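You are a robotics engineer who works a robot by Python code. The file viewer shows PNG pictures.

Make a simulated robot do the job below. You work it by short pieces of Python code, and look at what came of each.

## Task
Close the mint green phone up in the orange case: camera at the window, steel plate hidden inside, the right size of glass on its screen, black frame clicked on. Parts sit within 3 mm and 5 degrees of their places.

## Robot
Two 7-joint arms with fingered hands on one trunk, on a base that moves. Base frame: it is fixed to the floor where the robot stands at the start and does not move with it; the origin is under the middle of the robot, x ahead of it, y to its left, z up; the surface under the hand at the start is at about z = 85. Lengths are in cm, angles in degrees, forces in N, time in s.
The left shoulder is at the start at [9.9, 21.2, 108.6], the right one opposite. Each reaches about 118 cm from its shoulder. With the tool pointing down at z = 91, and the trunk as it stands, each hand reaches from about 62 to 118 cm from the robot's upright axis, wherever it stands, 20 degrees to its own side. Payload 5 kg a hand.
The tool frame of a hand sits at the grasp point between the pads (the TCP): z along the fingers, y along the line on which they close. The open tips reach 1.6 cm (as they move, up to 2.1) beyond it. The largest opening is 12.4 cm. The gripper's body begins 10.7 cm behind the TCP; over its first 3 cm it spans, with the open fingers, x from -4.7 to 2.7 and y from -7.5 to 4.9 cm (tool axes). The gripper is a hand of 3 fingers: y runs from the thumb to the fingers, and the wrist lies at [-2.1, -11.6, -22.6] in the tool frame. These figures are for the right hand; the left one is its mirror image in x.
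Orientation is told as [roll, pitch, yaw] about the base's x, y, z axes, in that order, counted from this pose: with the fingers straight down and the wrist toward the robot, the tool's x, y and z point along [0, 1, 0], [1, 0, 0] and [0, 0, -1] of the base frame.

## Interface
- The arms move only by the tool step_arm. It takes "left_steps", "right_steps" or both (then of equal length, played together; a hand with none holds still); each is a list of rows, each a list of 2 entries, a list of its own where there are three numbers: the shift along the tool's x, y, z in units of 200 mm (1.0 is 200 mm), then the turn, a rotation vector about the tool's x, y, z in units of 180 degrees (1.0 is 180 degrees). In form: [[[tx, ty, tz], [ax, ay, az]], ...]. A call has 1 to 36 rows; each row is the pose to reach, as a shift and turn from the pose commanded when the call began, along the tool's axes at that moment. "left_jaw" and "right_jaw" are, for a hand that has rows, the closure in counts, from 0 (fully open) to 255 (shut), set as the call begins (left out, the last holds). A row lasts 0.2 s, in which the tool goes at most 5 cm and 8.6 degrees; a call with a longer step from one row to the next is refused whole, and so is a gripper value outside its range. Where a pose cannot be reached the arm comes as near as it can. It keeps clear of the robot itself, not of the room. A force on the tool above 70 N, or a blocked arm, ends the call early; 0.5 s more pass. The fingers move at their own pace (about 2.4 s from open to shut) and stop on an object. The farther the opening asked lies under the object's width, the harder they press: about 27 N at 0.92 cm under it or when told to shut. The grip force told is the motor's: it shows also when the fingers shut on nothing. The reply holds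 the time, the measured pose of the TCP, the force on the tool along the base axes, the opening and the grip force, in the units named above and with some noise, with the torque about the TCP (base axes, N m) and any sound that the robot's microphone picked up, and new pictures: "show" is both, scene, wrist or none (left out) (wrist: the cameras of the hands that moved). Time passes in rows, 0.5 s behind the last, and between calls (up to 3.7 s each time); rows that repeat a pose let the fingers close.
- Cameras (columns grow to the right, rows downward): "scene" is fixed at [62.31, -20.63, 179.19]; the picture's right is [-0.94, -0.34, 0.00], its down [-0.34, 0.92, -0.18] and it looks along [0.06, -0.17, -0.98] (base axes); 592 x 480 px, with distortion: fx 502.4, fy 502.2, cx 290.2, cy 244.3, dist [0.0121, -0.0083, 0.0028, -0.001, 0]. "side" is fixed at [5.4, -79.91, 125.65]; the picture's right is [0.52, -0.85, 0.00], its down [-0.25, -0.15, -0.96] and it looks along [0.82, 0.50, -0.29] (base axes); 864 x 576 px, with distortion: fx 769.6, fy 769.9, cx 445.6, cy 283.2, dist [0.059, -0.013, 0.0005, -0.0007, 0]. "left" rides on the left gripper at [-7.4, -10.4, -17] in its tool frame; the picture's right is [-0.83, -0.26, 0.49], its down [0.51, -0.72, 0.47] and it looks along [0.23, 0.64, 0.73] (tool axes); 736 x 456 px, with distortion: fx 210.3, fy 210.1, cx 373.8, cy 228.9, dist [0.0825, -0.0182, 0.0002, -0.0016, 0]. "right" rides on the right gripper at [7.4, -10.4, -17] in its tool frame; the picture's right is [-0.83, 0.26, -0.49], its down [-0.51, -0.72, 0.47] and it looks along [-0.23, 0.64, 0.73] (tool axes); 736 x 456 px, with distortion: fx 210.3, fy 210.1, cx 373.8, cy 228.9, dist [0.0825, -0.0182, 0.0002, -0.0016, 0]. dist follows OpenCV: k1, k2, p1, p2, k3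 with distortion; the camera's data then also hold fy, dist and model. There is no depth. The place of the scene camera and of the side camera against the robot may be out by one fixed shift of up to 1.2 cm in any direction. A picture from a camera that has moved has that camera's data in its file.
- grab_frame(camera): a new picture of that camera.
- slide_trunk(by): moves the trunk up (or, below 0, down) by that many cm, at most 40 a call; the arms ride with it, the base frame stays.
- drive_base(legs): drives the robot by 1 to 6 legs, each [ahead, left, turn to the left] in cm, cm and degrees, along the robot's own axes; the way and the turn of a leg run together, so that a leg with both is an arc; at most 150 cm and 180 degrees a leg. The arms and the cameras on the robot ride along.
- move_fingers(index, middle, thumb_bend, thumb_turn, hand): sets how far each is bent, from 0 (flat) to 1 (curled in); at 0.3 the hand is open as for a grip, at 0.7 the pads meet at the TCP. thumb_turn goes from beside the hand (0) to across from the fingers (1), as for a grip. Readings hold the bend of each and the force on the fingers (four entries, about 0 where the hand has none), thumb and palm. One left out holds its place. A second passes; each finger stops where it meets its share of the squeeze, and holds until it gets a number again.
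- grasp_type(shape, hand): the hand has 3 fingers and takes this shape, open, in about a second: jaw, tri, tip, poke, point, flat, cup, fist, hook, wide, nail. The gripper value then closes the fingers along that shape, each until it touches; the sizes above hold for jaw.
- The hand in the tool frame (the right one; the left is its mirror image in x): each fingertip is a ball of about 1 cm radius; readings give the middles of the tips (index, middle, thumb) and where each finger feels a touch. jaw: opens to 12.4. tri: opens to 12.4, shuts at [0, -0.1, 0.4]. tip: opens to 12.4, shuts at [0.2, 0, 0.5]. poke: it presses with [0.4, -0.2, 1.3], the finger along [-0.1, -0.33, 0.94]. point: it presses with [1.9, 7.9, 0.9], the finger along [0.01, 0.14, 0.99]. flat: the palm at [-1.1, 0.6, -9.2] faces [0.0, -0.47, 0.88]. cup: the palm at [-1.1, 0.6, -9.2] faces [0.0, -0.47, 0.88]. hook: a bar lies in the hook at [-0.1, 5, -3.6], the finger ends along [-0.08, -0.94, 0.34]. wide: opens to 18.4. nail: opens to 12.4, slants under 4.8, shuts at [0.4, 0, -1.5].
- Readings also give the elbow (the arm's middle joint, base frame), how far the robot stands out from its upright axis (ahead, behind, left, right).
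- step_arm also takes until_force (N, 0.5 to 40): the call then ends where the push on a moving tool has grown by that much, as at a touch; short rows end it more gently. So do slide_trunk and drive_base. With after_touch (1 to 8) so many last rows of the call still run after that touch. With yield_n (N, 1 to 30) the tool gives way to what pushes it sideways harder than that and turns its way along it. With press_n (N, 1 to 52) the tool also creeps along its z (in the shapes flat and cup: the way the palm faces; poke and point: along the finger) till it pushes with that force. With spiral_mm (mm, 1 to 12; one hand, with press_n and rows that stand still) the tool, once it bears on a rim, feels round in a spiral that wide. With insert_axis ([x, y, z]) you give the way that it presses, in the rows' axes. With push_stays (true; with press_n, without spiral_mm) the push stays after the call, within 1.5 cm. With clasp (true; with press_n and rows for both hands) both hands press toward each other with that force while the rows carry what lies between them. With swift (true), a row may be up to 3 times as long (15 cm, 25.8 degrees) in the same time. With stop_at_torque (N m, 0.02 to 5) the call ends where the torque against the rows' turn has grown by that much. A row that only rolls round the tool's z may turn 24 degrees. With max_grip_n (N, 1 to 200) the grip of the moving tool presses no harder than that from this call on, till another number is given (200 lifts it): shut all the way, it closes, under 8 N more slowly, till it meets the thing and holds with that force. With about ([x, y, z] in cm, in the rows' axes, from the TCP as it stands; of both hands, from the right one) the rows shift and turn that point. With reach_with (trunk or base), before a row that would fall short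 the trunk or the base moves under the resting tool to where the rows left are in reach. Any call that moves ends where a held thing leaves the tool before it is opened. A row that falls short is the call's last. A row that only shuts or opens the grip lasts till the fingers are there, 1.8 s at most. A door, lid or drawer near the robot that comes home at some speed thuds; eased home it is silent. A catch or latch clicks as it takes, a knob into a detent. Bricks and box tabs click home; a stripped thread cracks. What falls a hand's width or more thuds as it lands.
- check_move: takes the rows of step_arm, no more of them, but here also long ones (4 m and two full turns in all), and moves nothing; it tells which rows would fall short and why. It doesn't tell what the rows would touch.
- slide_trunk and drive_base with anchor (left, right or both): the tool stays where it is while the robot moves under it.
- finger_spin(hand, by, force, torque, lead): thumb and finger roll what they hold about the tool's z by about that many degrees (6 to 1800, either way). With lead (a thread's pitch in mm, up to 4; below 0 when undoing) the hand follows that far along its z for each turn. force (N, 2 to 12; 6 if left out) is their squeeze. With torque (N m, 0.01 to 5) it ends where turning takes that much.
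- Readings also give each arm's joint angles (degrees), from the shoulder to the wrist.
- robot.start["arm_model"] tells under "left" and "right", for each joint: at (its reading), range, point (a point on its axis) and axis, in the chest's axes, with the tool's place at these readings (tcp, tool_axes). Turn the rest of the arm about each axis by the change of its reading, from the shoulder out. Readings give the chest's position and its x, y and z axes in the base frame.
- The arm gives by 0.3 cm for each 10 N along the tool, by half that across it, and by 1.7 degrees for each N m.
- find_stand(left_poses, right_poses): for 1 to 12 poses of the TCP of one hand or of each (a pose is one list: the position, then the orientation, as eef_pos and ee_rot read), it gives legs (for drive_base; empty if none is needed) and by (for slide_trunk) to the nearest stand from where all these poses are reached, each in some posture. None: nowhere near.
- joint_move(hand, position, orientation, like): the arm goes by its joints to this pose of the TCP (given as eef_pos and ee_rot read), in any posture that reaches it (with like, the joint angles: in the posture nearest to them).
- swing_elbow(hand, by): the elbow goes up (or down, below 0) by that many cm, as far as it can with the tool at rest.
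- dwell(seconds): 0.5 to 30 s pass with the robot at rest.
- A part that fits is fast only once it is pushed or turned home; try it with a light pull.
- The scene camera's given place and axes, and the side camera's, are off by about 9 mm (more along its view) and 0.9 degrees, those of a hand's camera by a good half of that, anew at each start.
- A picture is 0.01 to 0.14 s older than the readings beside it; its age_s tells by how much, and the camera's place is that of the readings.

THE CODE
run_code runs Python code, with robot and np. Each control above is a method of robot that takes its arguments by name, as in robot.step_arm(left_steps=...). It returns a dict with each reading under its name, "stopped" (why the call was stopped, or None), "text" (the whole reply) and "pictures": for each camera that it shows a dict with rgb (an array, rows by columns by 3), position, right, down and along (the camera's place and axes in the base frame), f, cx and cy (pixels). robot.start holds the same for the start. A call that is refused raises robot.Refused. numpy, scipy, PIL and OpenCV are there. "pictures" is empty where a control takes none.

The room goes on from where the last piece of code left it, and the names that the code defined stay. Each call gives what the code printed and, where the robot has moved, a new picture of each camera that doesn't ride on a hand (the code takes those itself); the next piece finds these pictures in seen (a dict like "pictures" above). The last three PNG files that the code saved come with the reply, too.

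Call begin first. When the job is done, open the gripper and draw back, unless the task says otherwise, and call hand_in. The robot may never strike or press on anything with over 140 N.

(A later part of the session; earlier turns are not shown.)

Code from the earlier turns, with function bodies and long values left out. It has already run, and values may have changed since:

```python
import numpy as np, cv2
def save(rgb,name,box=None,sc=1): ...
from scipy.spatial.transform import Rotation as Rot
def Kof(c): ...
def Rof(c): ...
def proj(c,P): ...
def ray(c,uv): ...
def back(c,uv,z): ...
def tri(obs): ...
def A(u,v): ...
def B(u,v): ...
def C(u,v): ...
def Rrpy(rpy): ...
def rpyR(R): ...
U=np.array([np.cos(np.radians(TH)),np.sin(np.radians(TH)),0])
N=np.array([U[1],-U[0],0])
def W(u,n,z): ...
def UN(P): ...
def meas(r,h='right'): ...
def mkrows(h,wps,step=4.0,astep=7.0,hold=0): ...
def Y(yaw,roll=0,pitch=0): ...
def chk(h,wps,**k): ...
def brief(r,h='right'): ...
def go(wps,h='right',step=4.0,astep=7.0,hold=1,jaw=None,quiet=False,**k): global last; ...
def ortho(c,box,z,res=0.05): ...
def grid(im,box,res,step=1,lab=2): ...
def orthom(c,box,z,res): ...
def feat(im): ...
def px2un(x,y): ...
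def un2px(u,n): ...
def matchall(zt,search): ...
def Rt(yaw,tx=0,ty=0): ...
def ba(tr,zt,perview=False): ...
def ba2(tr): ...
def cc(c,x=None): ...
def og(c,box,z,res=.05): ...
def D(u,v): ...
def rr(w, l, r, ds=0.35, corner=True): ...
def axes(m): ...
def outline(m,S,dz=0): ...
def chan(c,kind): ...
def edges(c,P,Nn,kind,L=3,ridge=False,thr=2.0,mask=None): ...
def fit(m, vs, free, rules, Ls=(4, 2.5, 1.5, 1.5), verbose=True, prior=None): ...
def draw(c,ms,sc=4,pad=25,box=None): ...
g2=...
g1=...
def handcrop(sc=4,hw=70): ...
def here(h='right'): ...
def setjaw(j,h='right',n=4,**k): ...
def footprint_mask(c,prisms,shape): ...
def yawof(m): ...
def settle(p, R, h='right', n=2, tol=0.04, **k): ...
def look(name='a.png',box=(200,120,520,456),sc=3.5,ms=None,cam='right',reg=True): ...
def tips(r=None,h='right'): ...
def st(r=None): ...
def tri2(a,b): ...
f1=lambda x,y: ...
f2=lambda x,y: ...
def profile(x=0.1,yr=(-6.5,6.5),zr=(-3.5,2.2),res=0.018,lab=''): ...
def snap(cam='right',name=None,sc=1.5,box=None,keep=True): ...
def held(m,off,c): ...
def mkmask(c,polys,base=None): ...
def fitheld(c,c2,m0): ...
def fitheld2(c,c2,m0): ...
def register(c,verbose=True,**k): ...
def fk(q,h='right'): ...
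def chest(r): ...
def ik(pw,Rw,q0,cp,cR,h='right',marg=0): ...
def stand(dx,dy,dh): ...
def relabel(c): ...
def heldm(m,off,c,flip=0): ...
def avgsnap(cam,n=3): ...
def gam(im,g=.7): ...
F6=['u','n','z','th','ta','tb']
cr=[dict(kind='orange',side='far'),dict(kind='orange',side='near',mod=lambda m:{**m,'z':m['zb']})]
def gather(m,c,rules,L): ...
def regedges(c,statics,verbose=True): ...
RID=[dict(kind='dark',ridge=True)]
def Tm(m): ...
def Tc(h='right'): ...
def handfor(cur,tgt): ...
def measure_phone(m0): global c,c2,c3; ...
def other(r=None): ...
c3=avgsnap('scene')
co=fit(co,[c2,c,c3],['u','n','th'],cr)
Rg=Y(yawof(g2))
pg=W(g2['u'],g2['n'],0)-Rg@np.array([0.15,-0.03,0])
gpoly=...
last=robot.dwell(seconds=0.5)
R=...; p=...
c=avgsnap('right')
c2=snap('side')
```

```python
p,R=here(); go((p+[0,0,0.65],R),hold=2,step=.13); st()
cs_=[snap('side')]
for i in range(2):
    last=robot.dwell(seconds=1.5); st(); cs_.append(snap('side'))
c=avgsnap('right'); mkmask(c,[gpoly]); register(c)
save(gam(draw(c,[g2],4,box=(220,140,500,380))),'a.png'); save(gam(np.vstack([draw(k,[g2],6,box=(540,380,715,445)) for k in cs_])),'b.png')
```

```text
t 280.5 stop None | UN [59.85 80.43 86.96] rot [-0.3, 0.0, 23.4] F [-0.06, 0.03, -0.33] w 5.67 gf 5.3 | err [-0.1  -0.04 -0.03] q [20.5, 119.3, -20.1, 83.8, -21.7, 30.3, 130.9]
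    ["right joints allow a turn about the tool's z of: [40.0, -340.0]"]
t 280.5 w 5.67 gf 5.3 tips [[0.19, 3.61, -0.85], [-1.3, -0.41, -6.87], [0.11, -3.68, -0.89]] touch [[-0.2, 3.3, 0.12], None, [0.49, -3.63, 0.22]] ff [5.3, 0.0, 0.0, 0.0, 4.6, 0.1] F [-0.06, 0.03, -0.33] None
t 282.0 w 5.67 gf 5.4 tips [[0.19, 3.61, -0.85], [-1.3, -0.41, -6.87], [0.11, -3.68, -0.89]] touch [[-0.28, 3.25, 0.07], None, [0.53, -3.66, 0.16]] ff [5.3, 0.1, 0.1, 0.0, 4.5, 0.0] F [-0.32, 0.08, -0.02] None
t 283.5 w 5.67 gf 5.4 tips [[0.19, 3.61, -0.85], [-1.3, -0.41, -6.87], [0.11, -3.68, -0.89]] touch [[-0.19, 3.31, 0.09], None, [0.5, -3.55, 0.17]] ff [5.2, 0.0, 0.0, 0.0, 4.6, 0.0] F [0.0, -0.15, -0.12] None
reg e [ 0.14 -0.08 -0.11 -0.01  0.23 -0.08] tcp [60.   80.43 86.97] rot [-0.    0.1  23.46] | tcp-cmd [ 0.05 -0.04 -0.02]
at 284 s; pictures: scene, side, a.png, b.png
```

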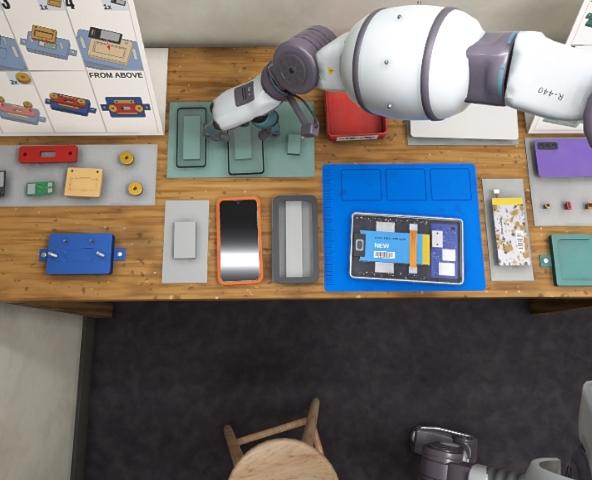

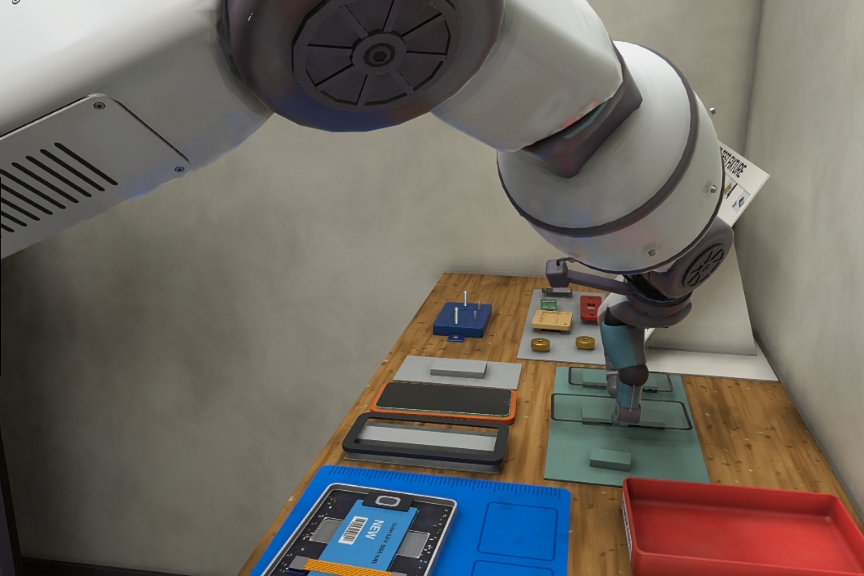

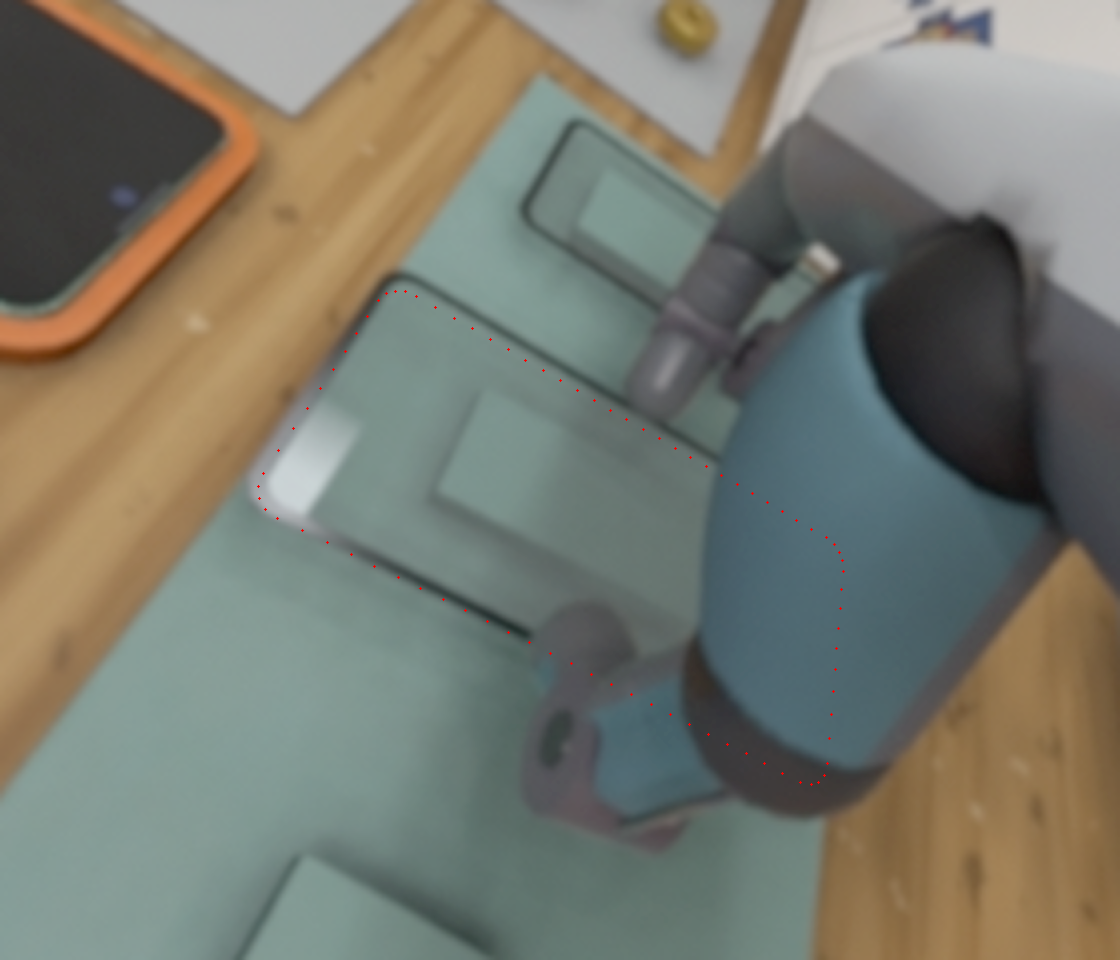

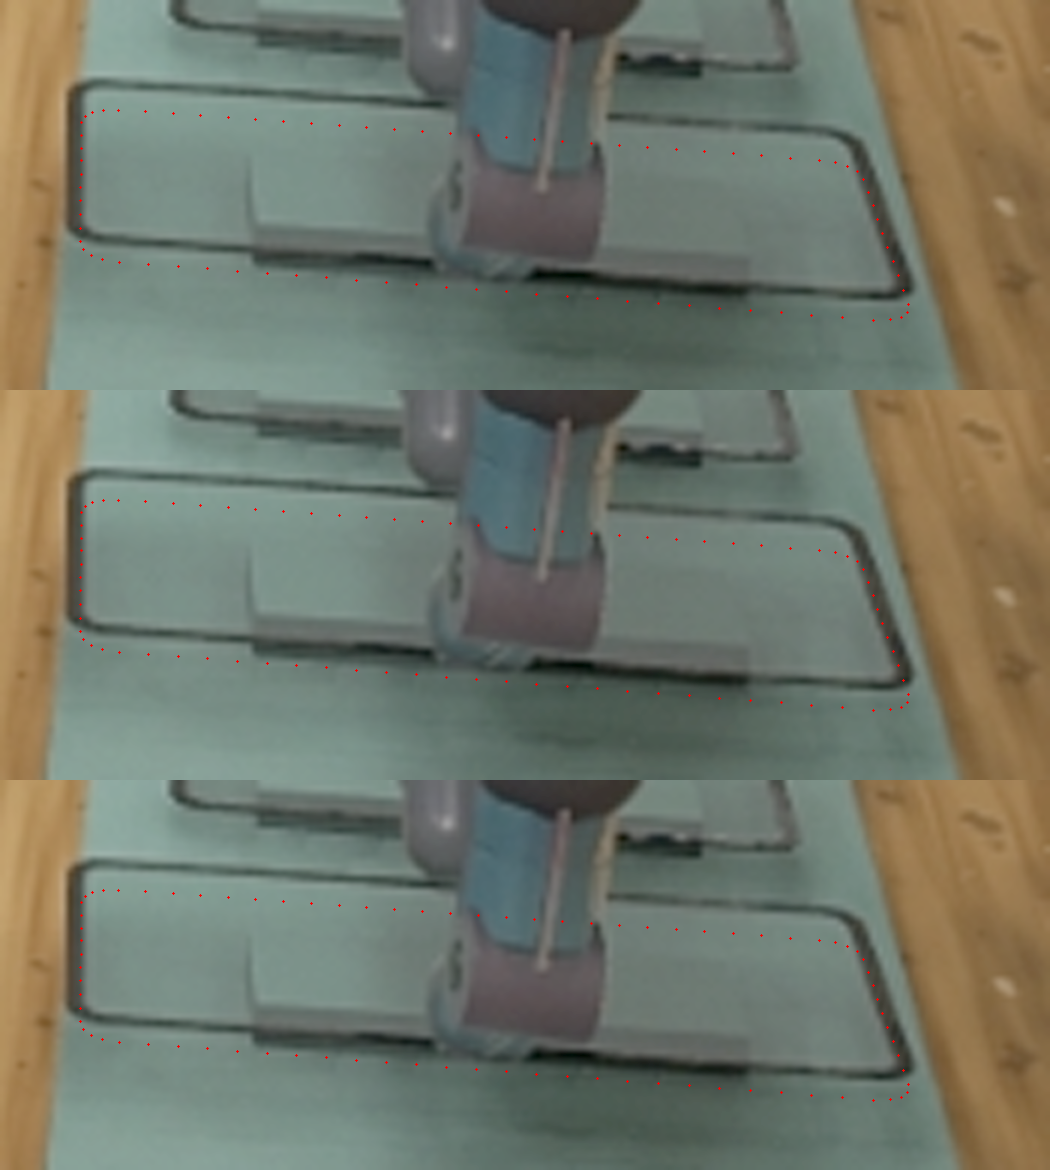

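```python
def ease(p0,p1,R0_,R1_,n):
    rv=Rot.from_matrix(R0_.T@R1_).as_rotvec(); out=[]
    for i in range(1,n+1):
        t=(1-np.cos(np.pi*i/n))/2; out.append((p0+(p1-p0)*t,R0_@Rot.from_rotvec(rv*t).as_matrix()))
    return out
c2=avgsnap('side'); regedges(c,[(g1,RID),(co,cr)]); relabel(c)
gl0=fit({**g2,'z':86.85,'ta':0,'tb':0},[c,c2],F6,RID); gc0=c
p,R=here(); go((p+[0,0,0.7],R),hold=0,step=.2,quiet=True)
p,R=here(); go(ease(p,p+W(0.3,-10,0),R,R,22),hold=1); st()
c=avgsnap('right'); mkmask(c,[gpoly]); register(c); c2=avgsnap('side')
gl=fit({**gl0,'u':gl0['u']+.3,'n':gl0['n']-10,'z':gl0['z']+.7},[c,c2],F6,RID)
save(gam(draw(c,[gl],4,box=(220,140,500,380))),'a.png'); save(gam(draw(c2,[gl],6,box=(440,350,635,440))),'b.png')
```

```text
edge-reg n 136 med 0.16 e [ 0.12  0.01 -0.16 -0.1   0.09 -0.12] tcp [59.94 80.49 86.98] [-0.06 -0.05 23.41]
{'u': 59.847, 'n': 80.329, 'z': 86.848, 'th': -3.128, 'w': 6.64, 'l': 14.754, 'r': 0.713, 'ta': -0.158, 'tb': 1.322} n 141 med 0.12
t 289.3 stop None | UN [60.41 70.45 87.61] rot [0.0, 0.0, 22.9] F [1.1, -0.8, 0.1] w 5.67 gf 5.6 | err [ 0.17 -0.03 -0.07] q [22.3, 127.5, -23.2, 98.3, -18.7, 19.9, 136.3]
    ["right joints allow a turn about the tool's z of: [30.0, -350.0]"]
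t 289.3 w 5.67 gf 5.6 tips [[0.19, 3.61, -0.85], [-1.3, -0.41, -6.87], [0.11, -3.68, -0.89]] touch [[-0.15, 3.37, 0.09], None, [0.51, -3.57, 0.18]] ff [5.1, 0.0, 0.0, 0.0, 4.5, 0.1] F None None
reg e [ 0.03 -0.12 -0.08  0.08  0.07 -0.13] tcp [60.41 70.54 87.73] rot [ 0.22  0.08 22.87] | tcp-cmd [0.17 0.05 0.05]
{'u': 60.459, 'n': 70.461, 'z': 87.431, 'th': -2.842, 'w': 6.64, 'l': 14.754, 'r': 0.713, 'ta': 0.216, 'tb': 1.438} n 131 med 0.12
at 289 s; pictures: scene, side, a.png, b.png
```

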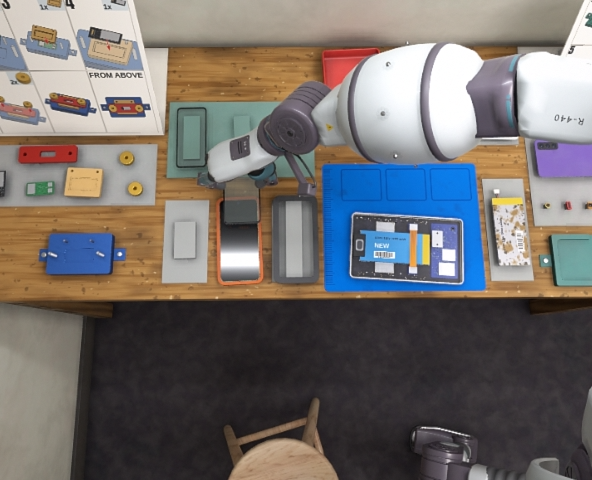

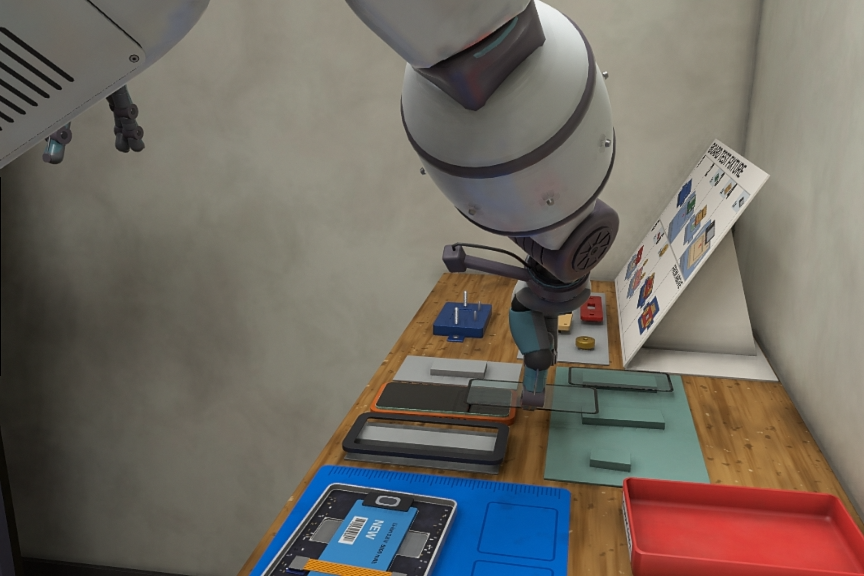

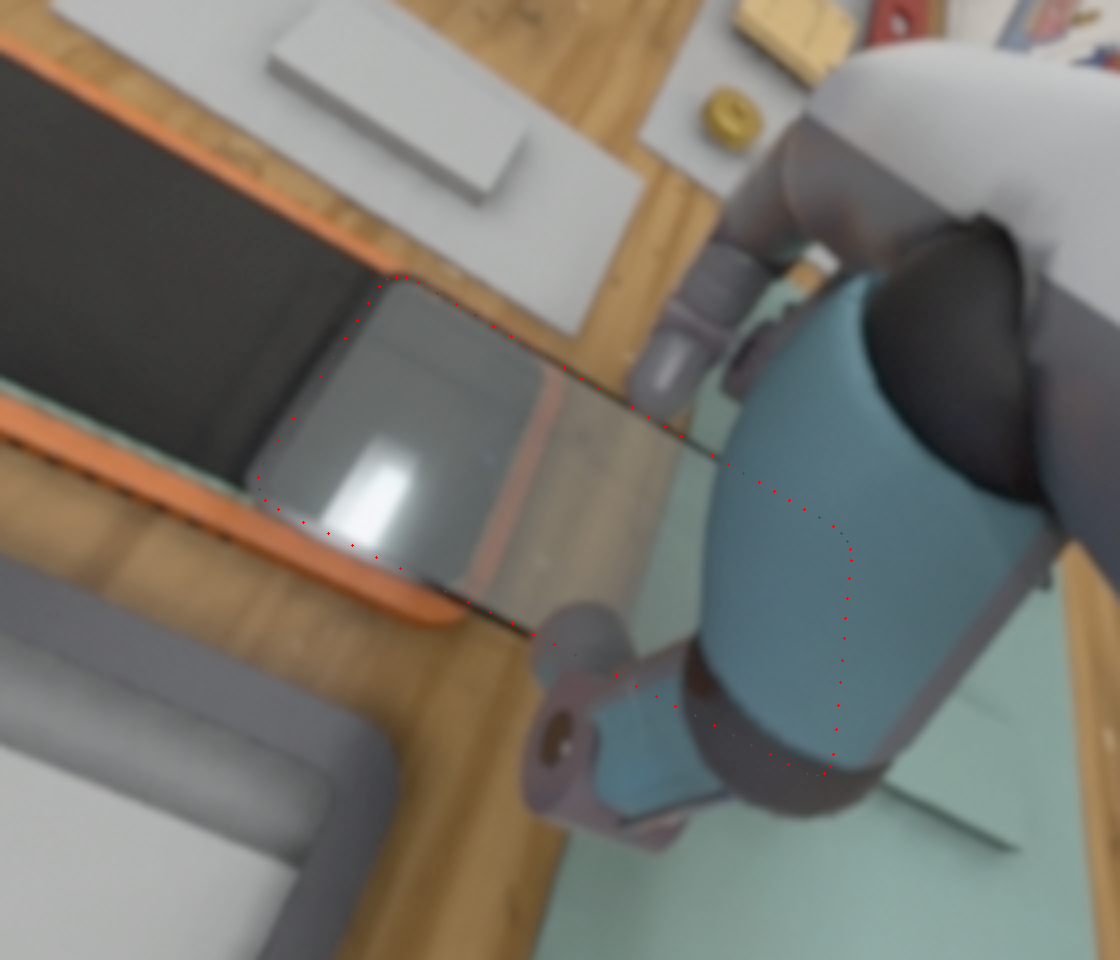

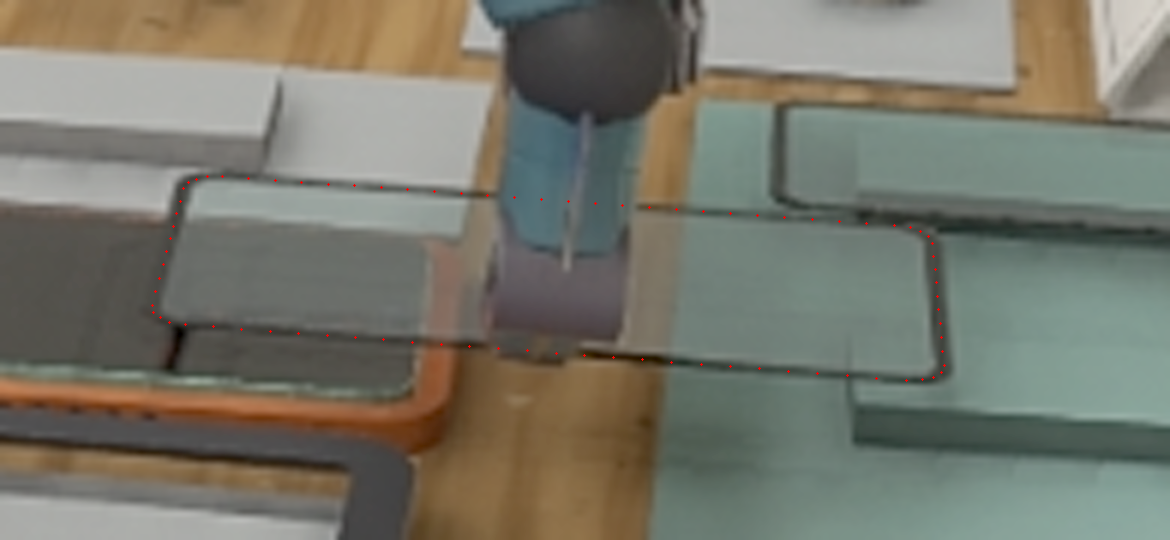

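```python
gt={**gl,'u':60.56,'n':60.33,'z':87.2,'th':-2.95,'ta':0,'tb':0}
p,R=here(); p1,R1=handfor(gl,gt); go(ease(p,p1,R,R1,22),hold=0); 
go((p1-[0,0,0.35],R1),hold=2,step=.1); st(); gt['z']-=.35
def measure_glass(m0):
    global c,c2,c3
    c=avgsnap('right'); mkmask(c,[gpoly]); register(c,verbose=False); regedges(c,[(g1,RID),(co,cr)]); c2=avgsnap('side'); c3=avgsnap('scene')
    cv_={k:x for k,x in c.items() if not k.startswith('ch_')}; cv_['rgb']=gc0['rgb']
    fit(m0,[c2,cv_],F6,RID); m=fit(m0,[c2,c],F6,RID)
    save(gam(draw(c,[m,co],4,box=(220,140,500,380))),'a.png'); save(gam(draw(c2,[m,co],6,box=(360,340,535,440))),'b.png'); save(gam(draw(c3,[m,co],9,box=(205,190,285,295))),'c.png')
    return m
gl=measure_glass(gt)
```

```text
t 294.2 stop None | UN [60.35 60.5  87.44] rot [-0.4, 1.5, 23.4] F [-0.5, 0.0, 0.3] w 5.67 gf 4.4 | err [ 0.01  0.15 -0.01] q [19.6, 136.7, -21.5, 110.4, -16.7, 10.5, 142.4]
    ["right joints allow a turn about the tool's z of: [10.0, -360.0]"]
t 295.4 stop None | UN [60.37 60.46 87.17] rot [-0.3, 1.5, 23.4] F [0.28, 0.01, 0.02] w 5.67 gf 4.8 | err [0.02 0.11 0.07] q [19.2, 136.6, -21.3, 110.4, -16.7, 10.2, 142.3]
    ["right joints allow a turn about the tool's z of: [10.0, -360.0]"]
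t 295.4 w 5.67 gf 4.8 tips [[0.19, 3.61, -0.85], [-1.3, -0.41, -6.87], [0.11, -3.68, -0.89]] touch [[-0.22, 3.27, 0.04], None, [0.46, -3.55, 0.22]] ff [5.2, 0.1, 0.1, 0.1, 4.6, 0.0] F [0.28, 0.01, 0.02] None
edge-reg n 70 med 0.16 e [ 0.05 -0.01  0.   -0.01 -0.04  0.03] tcp [60.46 60.41 87.02] [-0.28  1.6  23.55]
{'u': 60.483, 'n': 60.431, 'z': 86.813, 'th': -4.788, 'w': 6.64, 'l': 14.754, 'r': 0.713, 'ta': 0.632, 'tb': -0.125} n 150 med 0.13
{'u': 60.232, 'n': 60.42, 'z': 86.93, 'th': -3.516, 'w': 6.64, 'l': 14.754, 'r': 0.713, 'ta': 0.055, 'tb': -0.139} n 139 med 0.15
at 295 s; pictures: scene, side, a.png, b.png, c.png
```

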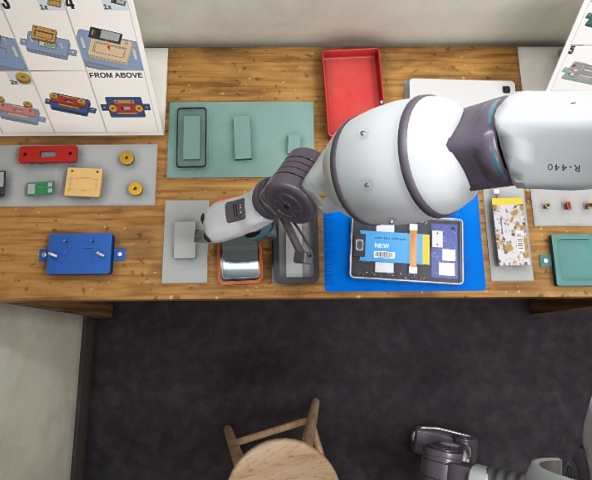

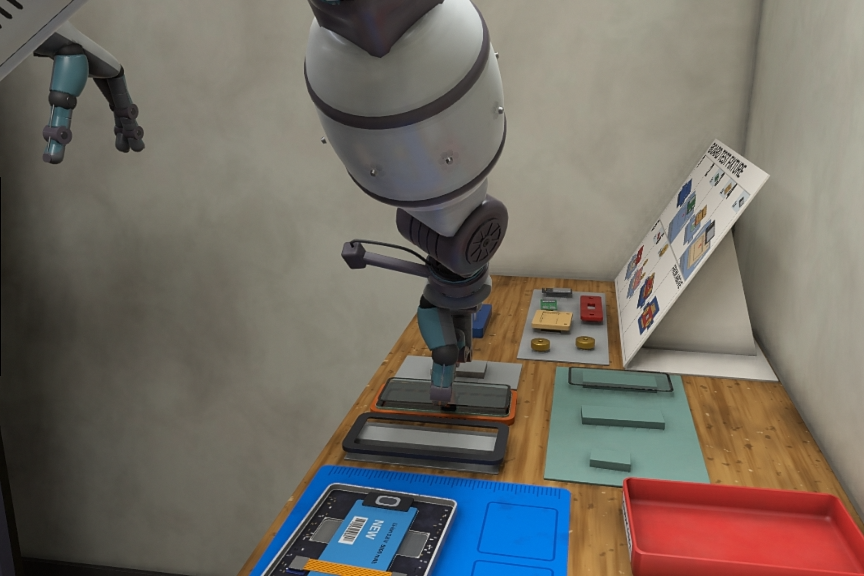

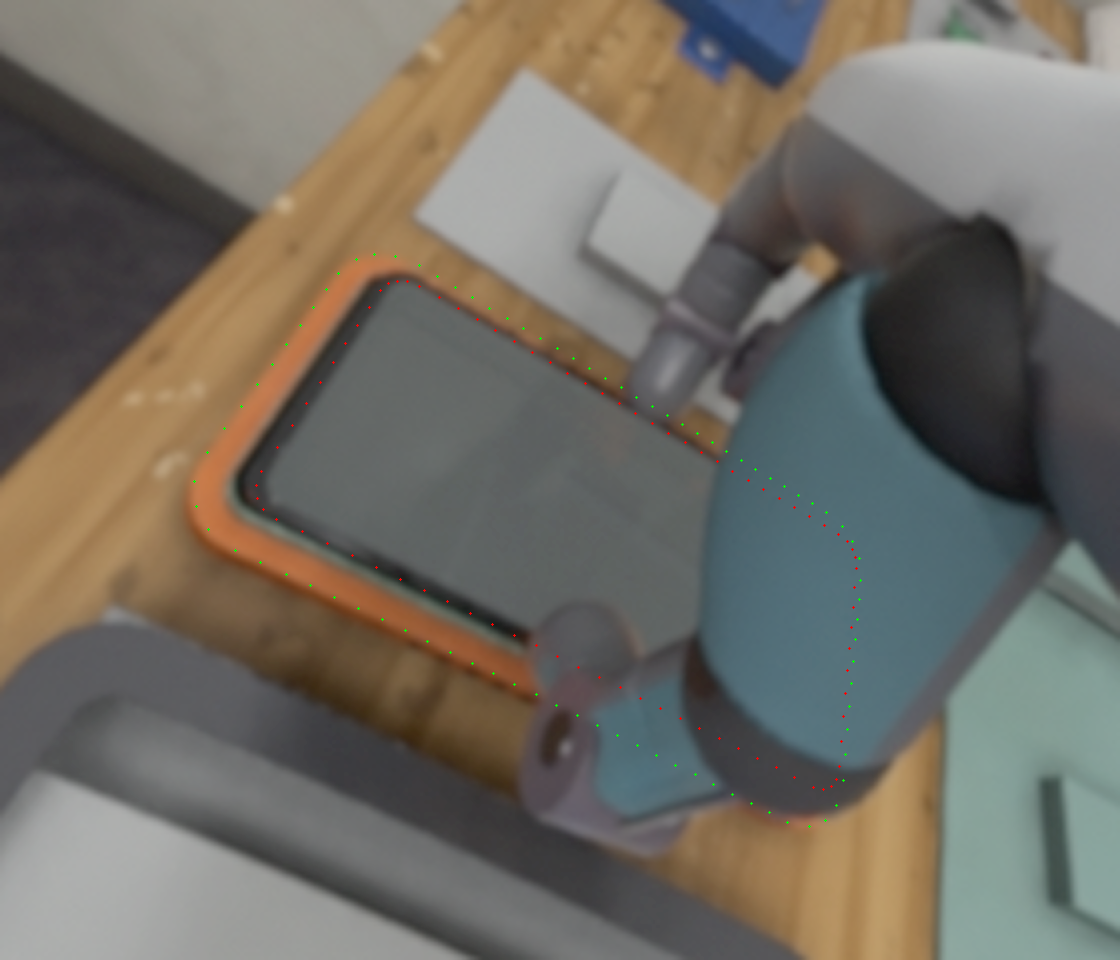

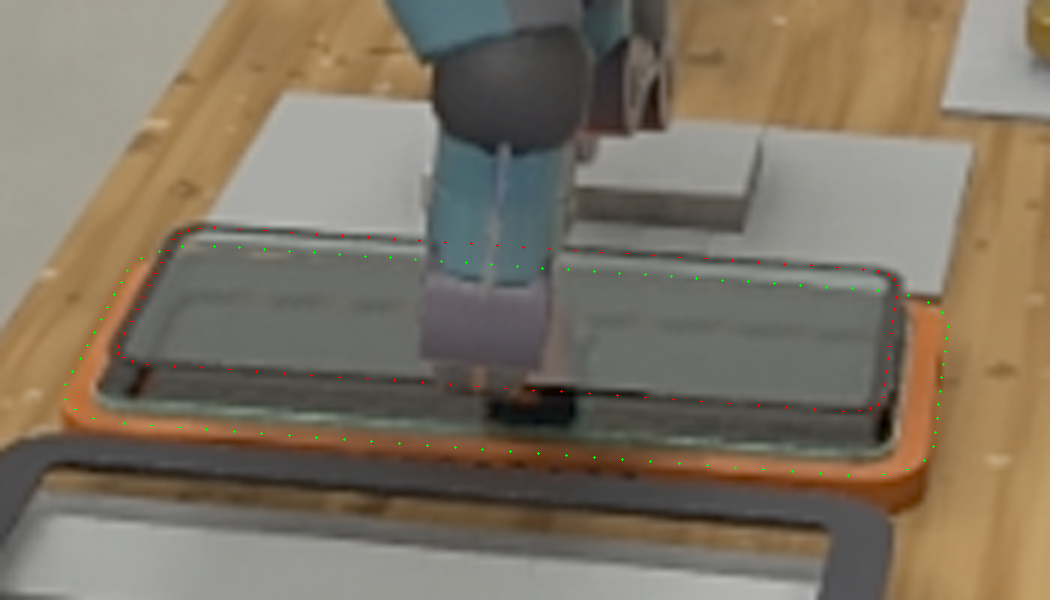

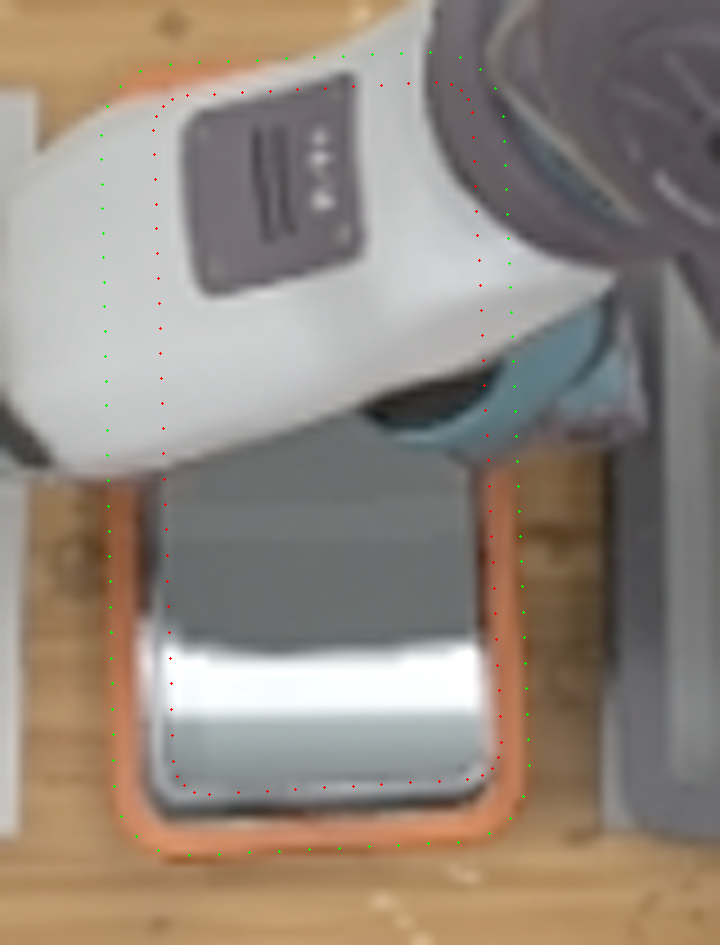

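```python
def Th(c):
    T=np.eye(4); T[:3,:3]=c['R']; T[:3,3]=c['tcp']; return T
def mfromT(m,T):
    a=T[:3,0]; b=-T[:3,1]; q=UN(T[:3,3])
    return {**m,'u':q[0],'n':q[1],'z':q[2],'th':np.degrees(np.arctan2(a@N,a@U)),'ta':-np.degrees(np.arcsin(b[2])),'tb':np.degrees(np.arcsin(a[2]))}
def show(m): print({k:round(float(v),2) for k,v in m.items()})
show(mfromT(gl0,Tm(gl0)))
gk=mfromT(gl0,Th(c)@np.linalg.inv(Th(gc0))@Tm(gl0)); show(gk)
inner=lambda m:{**m,'w':m['w']-.24,'l':m['l']-.24,'r':.6}
grules=[dict(kind='dark',ridge=True,cams=['side']),dict(kind='gray',thr=3,cams=['right'],mod=inner),dict(kind='gray',thr=3,cams=['scene'],mod=inner,sel=lambda S,P:UN(P)[:,1]<59.5)]
gm=fit(gk,[c2,c,c3],F6,grules)
save(gam(draw(c,[gm,co],4,box=(220,140,500,380))),'a.png'); save(gam(draw(c3,[gm,co],12,box=(205,235,285,295))),'c.png')
```

```text
{'u': 59.85, 'n': 80.33, 'z': 86.85, 'th': -3.13, 'w': 6.64, 'l': 14.75, 'r': 0.71, 'ta': -0.16, 'tb': 1.32}
{'u': 60.36, 'n': 60.25, 'z': 86.89, 'th': -3.27, 'w': 6.64, 'l': 14.75, 'r': 0.71, 'ta': -0.37, 'tb': -0.33}
{'u': 60.408, 'n': 60.402, 'z': 86.843, 'th': -3.699, 'w': 6.64, 'l': 14.754, 'r': 0.713, 'ta': 0.09, 'tb': -0.234} n 176 med 0.18
at 295 s; pictures: a.png, c.png
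```

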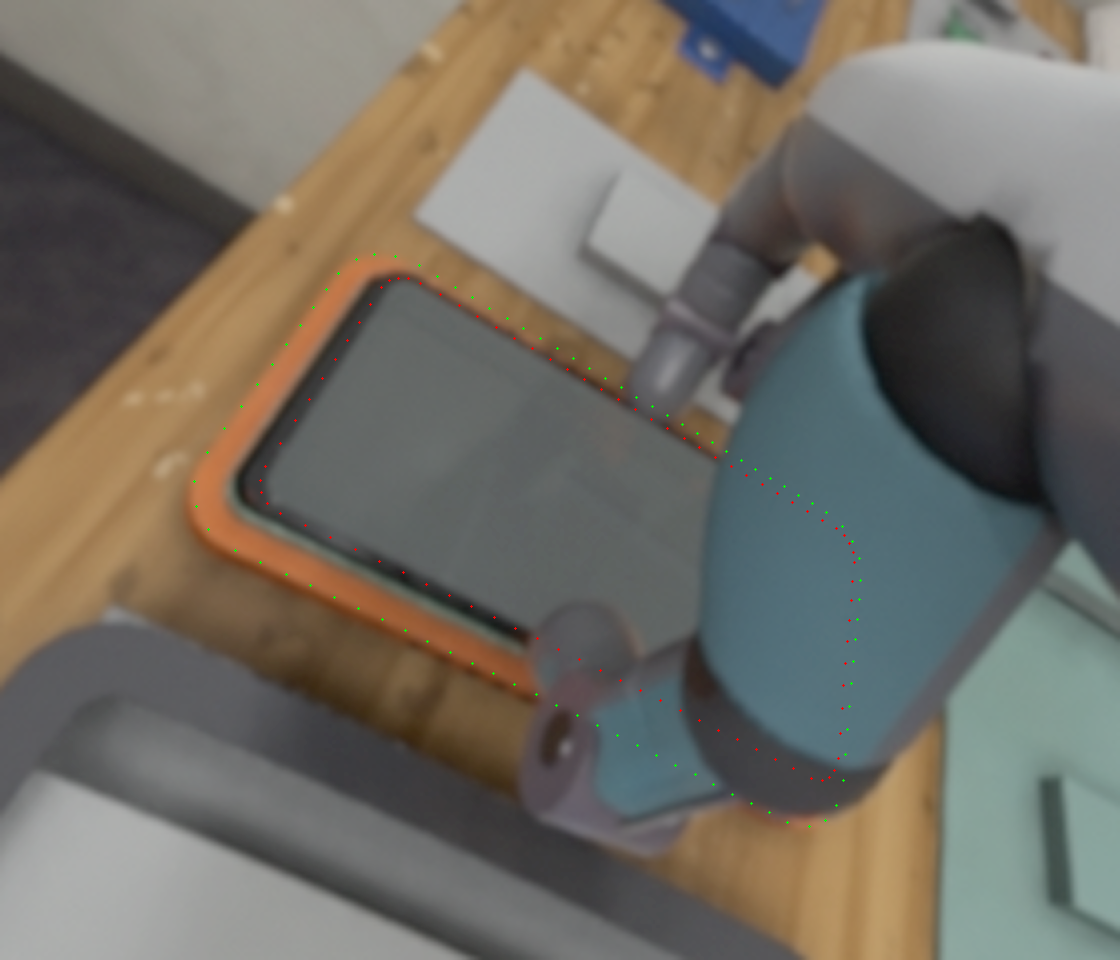

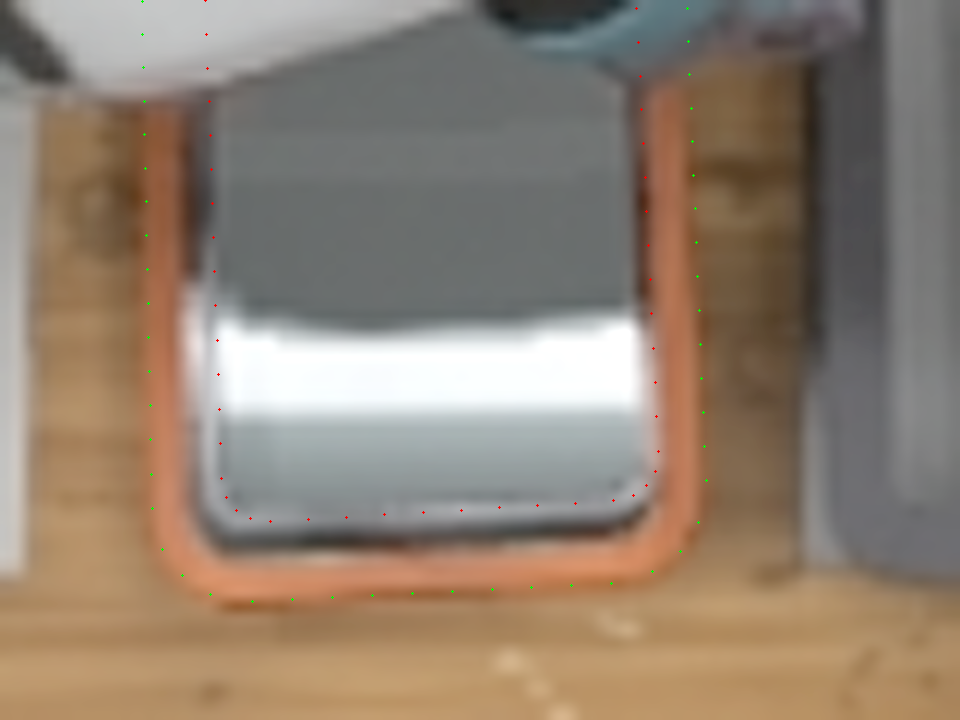

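```python
cur={**gm,'u':60.43,'n':60.39,'th':-3.5,'ta':0,'tb':-.2}
gt={**cur,'u':60.56,'n':60.33,'z':86.45,'th':-2.95,'ta':0,'tb':0}
go(handfor(cur,gt),hold=2,step=.06,astep=.2,until_force=3); st()
def measure_glass(m0):
    global c,c2,c3
    c=avgsnap('right'); mkmask(c,[gpoly]); register(c,verbose=False); regedges(c,[(g1,RID),(co,cr)]); c2=avgsnap('side'); c3=avgsnap('scene')
    show(mfromT(gl0,Th(c)@np.linalg.inv(Th(gc0))@Tm(gl0))); m=fit(m0,[c2,c,c3],F6,grules,Ls=(2,1.5,1.5))
    save(gam(draw(c,[m,co],4,box=(220,140,500,380))),'a.png'); save(gam(draw(c2,[m,co],6,box=(360,340,535,440))),'b.png'); save(gam(draw(c3,[m,co],12,box=(205,235,285,295))),'c.png')
    return m
gl=measure_glass(gt)
```

```text
t 297.4 stop None | UN [60.55 60.32 86.88] rot [-0.2, 1.5, 23.0] F [-0.05, -0.37, -0.23] w 5.67 gf 5.3 | err [0.07 0.02 0.17] q [18.6, 136.8, -21.2, 110.5, -16.3, 9.4, 142.6]
    ["right joints allow a turn about the tool's z of: [10.0, -360.0]"]
t 297.4 w 5.67 gf 5.3 tips [[0.19, 3.61, -0.85], [-1.3, -0.41, -6.87], [0.11, -3.68, -0.89]] touch [[-0.11, 3.27, 0.0], None, [0.52, -3.58, 0.21]] ff [5.1, 0.0, 0.0, 0.0, 4.6, 0.0] F [-0.05, -0.37, -0.23] None
edge-reg n 69 med 0.11 e [-0.06 -0.05 -0.05 -0.06  0.04  0.  ] tcp [60.57 60.29 86.71] [-0.19  1.58 23.05]
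{'u': 60.48, 'n': 60.14, 'z': 86.58, 'th': -2.77, 'w': 6.64, 'l': 14.75, 'r': 0.71, 'ta': -0.29, 'tb': -0.3}
{'u': 60.588, 'n': 60.261, 'z': 86.465, 'th': -3.511, 'w': 6.64, 'l': 14.754, 'r': 0.713, 'ta': 0.179, 'tb': -0.353} n 187 med 0.2
at 297 s; pictures: scene, side, a.png, b.png, c.png
```

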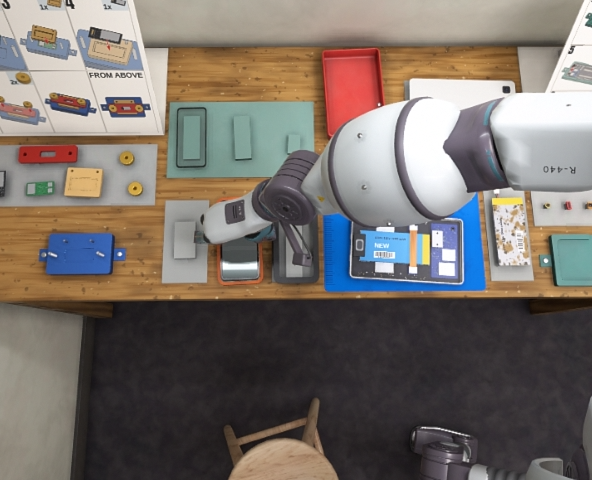

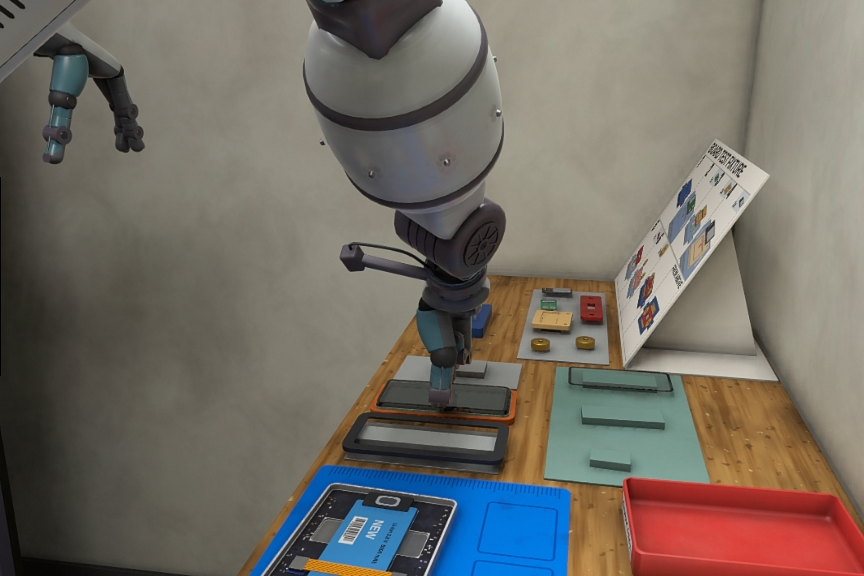

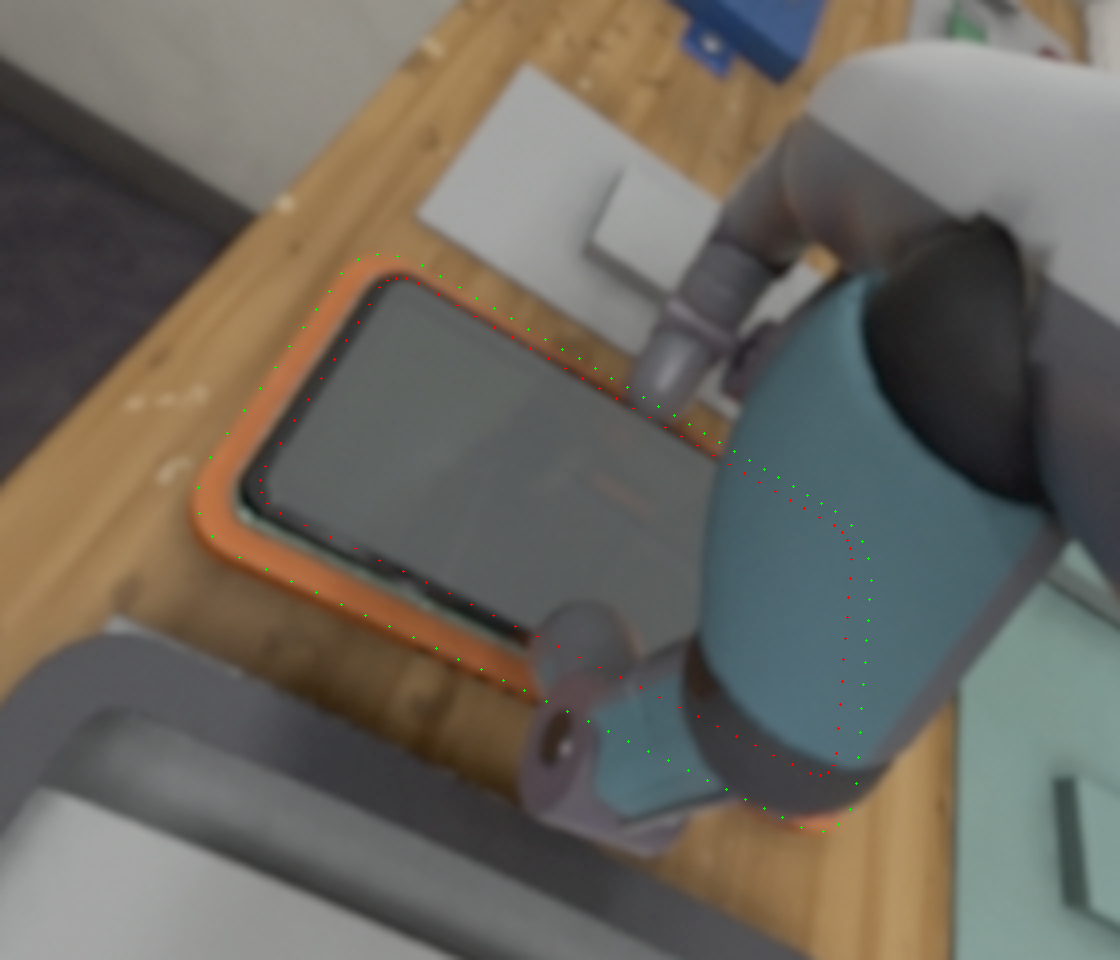

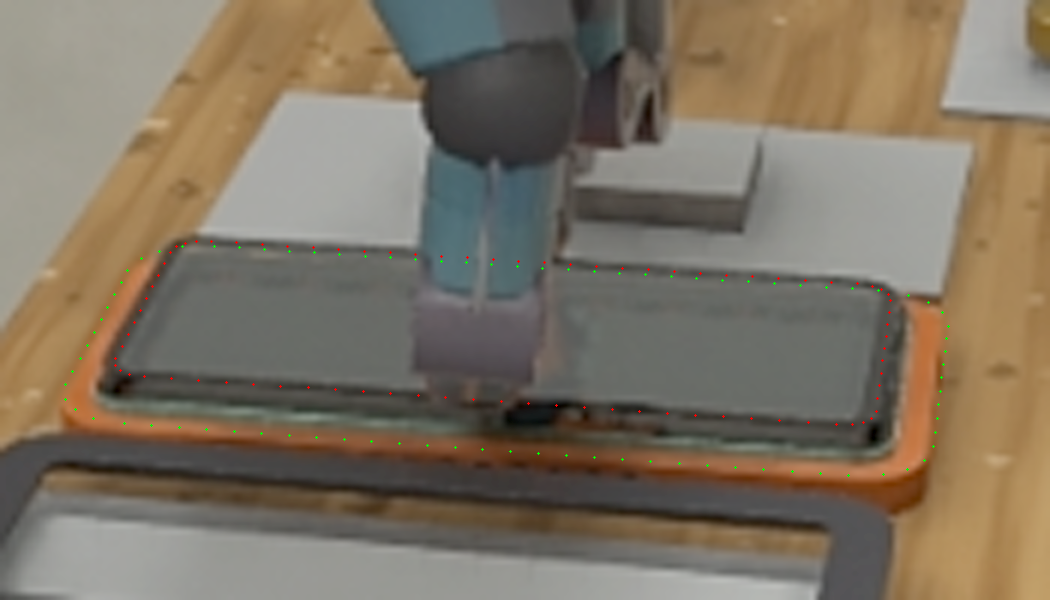

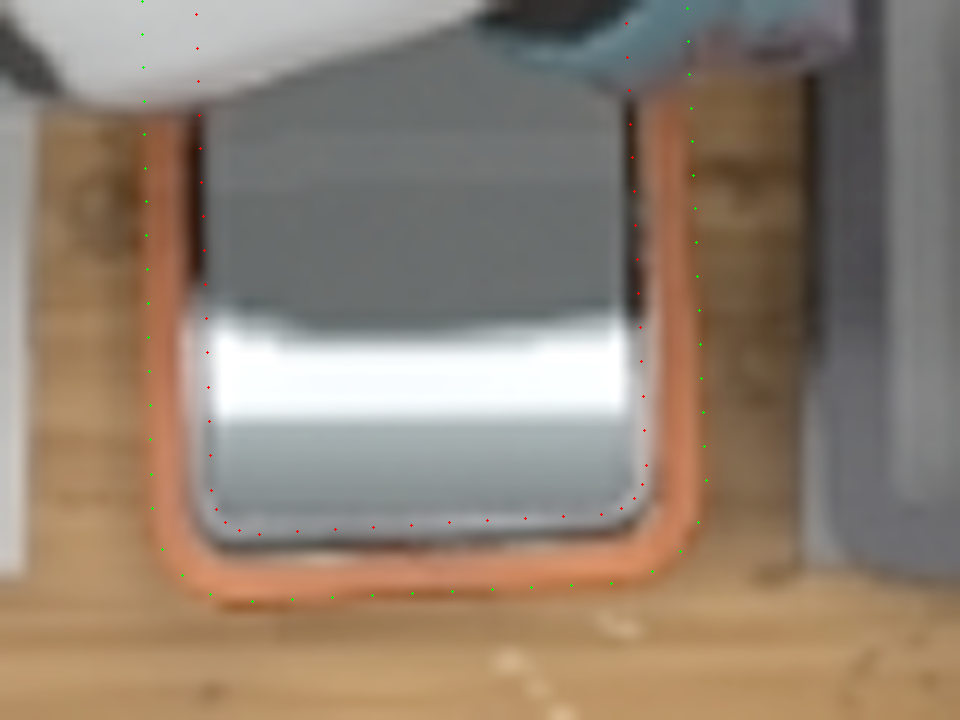

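```python
p,R=here(); go((p+W(0,0.04,-0.03),R),hold=1,quiet=True)
setjaw(130,n=4); st(); other()
p,R=here(); go((p+[0,0,3],R),hold=0,step=.5,quiet=True)
go((W(64,74,95),Y(28)),hold=2)
def inspect_glass(m0):
    global c,c2,c3
    c=avgsnap('right'); register(c); c3=avgsnap('scene'); c2=avgsnap('side')
    gr=[dict(kind='gray',thr=3,mod=inner)]
    m=fit(m0,[c2,c,c3],['u','n','th','z'],gr,Ls=(2.5,1.5,1.5)); fit(m0,[c3],['u','n','th'],gr,Ls=(2.5,1.5,1.5)); k=fit(co,[c2,c,c3],['u','n','th'],cr)
    save(gam(draw(c,[m,k],4)),'a.png'); save(gam(draw(c2,[m,k],6,box=(360,340,535,440))),'b.png'); save(gam(draw(c3,[m,k],9,box=(205,190,285,295))),'c.png')
    return m,k
gl,co2=inspect_glass({**gt,'z':86.17})
```

```text
130 w 6.04 gf 0.0 [[0.09, 4.05, -0.43], [-1.33, -0.45, -5.68], [0.02, -4.17, -0.59]] [0.54, 0.93, 0.42, 1.0] [0.0, 0.0, 0.1, 0.1, 0.0, 0.0] None
t 299.3 w 6.04 gf 0.0 tips [[0.09, 4.05, -0.43], [-1.33, -0.45, -5.68], [0.02, -4.17, -0.59]] touch None ff [0.0, 0.0, 0.1, 0.1, 0.0, 0.0] F [-0.05, 0.02, 0.19] None
[]
t 302.6 stop None | UN [64.27 74.03 95.12] rot [0.0, 0.2, 27.6] F [0.1, -0.53, 0.39] w 6.04 gf 0.0 | err [0.27 0.03 0.12] q [19.8, 127.1, -15.3, 85.8, -18.5, 34.1, 133.5]
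    ["right joints allow a turn about the tool's z of: [30.0, -340.0]"]
reg e [-0.06 -0.01 -0.07 -0.14  0.06 -0.09] tcp [64.34 74.16 95.1 ] rot [ 0.15  0.05 27.63] | tcp-cmd [0.34 0.16 0.1 ]
{'u': 60.528, 'n': 60.248, 'z': 86.093, 'th': -2.873, 'w': 6.64, 'l': 14.754, 'r': 0.713, 'ta': 0.0, 'tb': 0.0} n 289 med 0.32
{'u': 60.575, 'n': 60.104, 'z': 86.17, 'th': -3.302, 'w': 6.64, 'l': 14.754, 'r': 0.713, 'ta': 0.0, 'tb': 0.0} n 82 med 0.28
{'u': 60.598, 'n': 60.34, 'z': 85.921, 'zb': 85.172, 'th': -3.077, 'w': 8.488, 'l': 16.858, 'r': 1.503} n 318 med 0.24
at 303 s; pictures: scene, side, a.png, b.png, c.png
```

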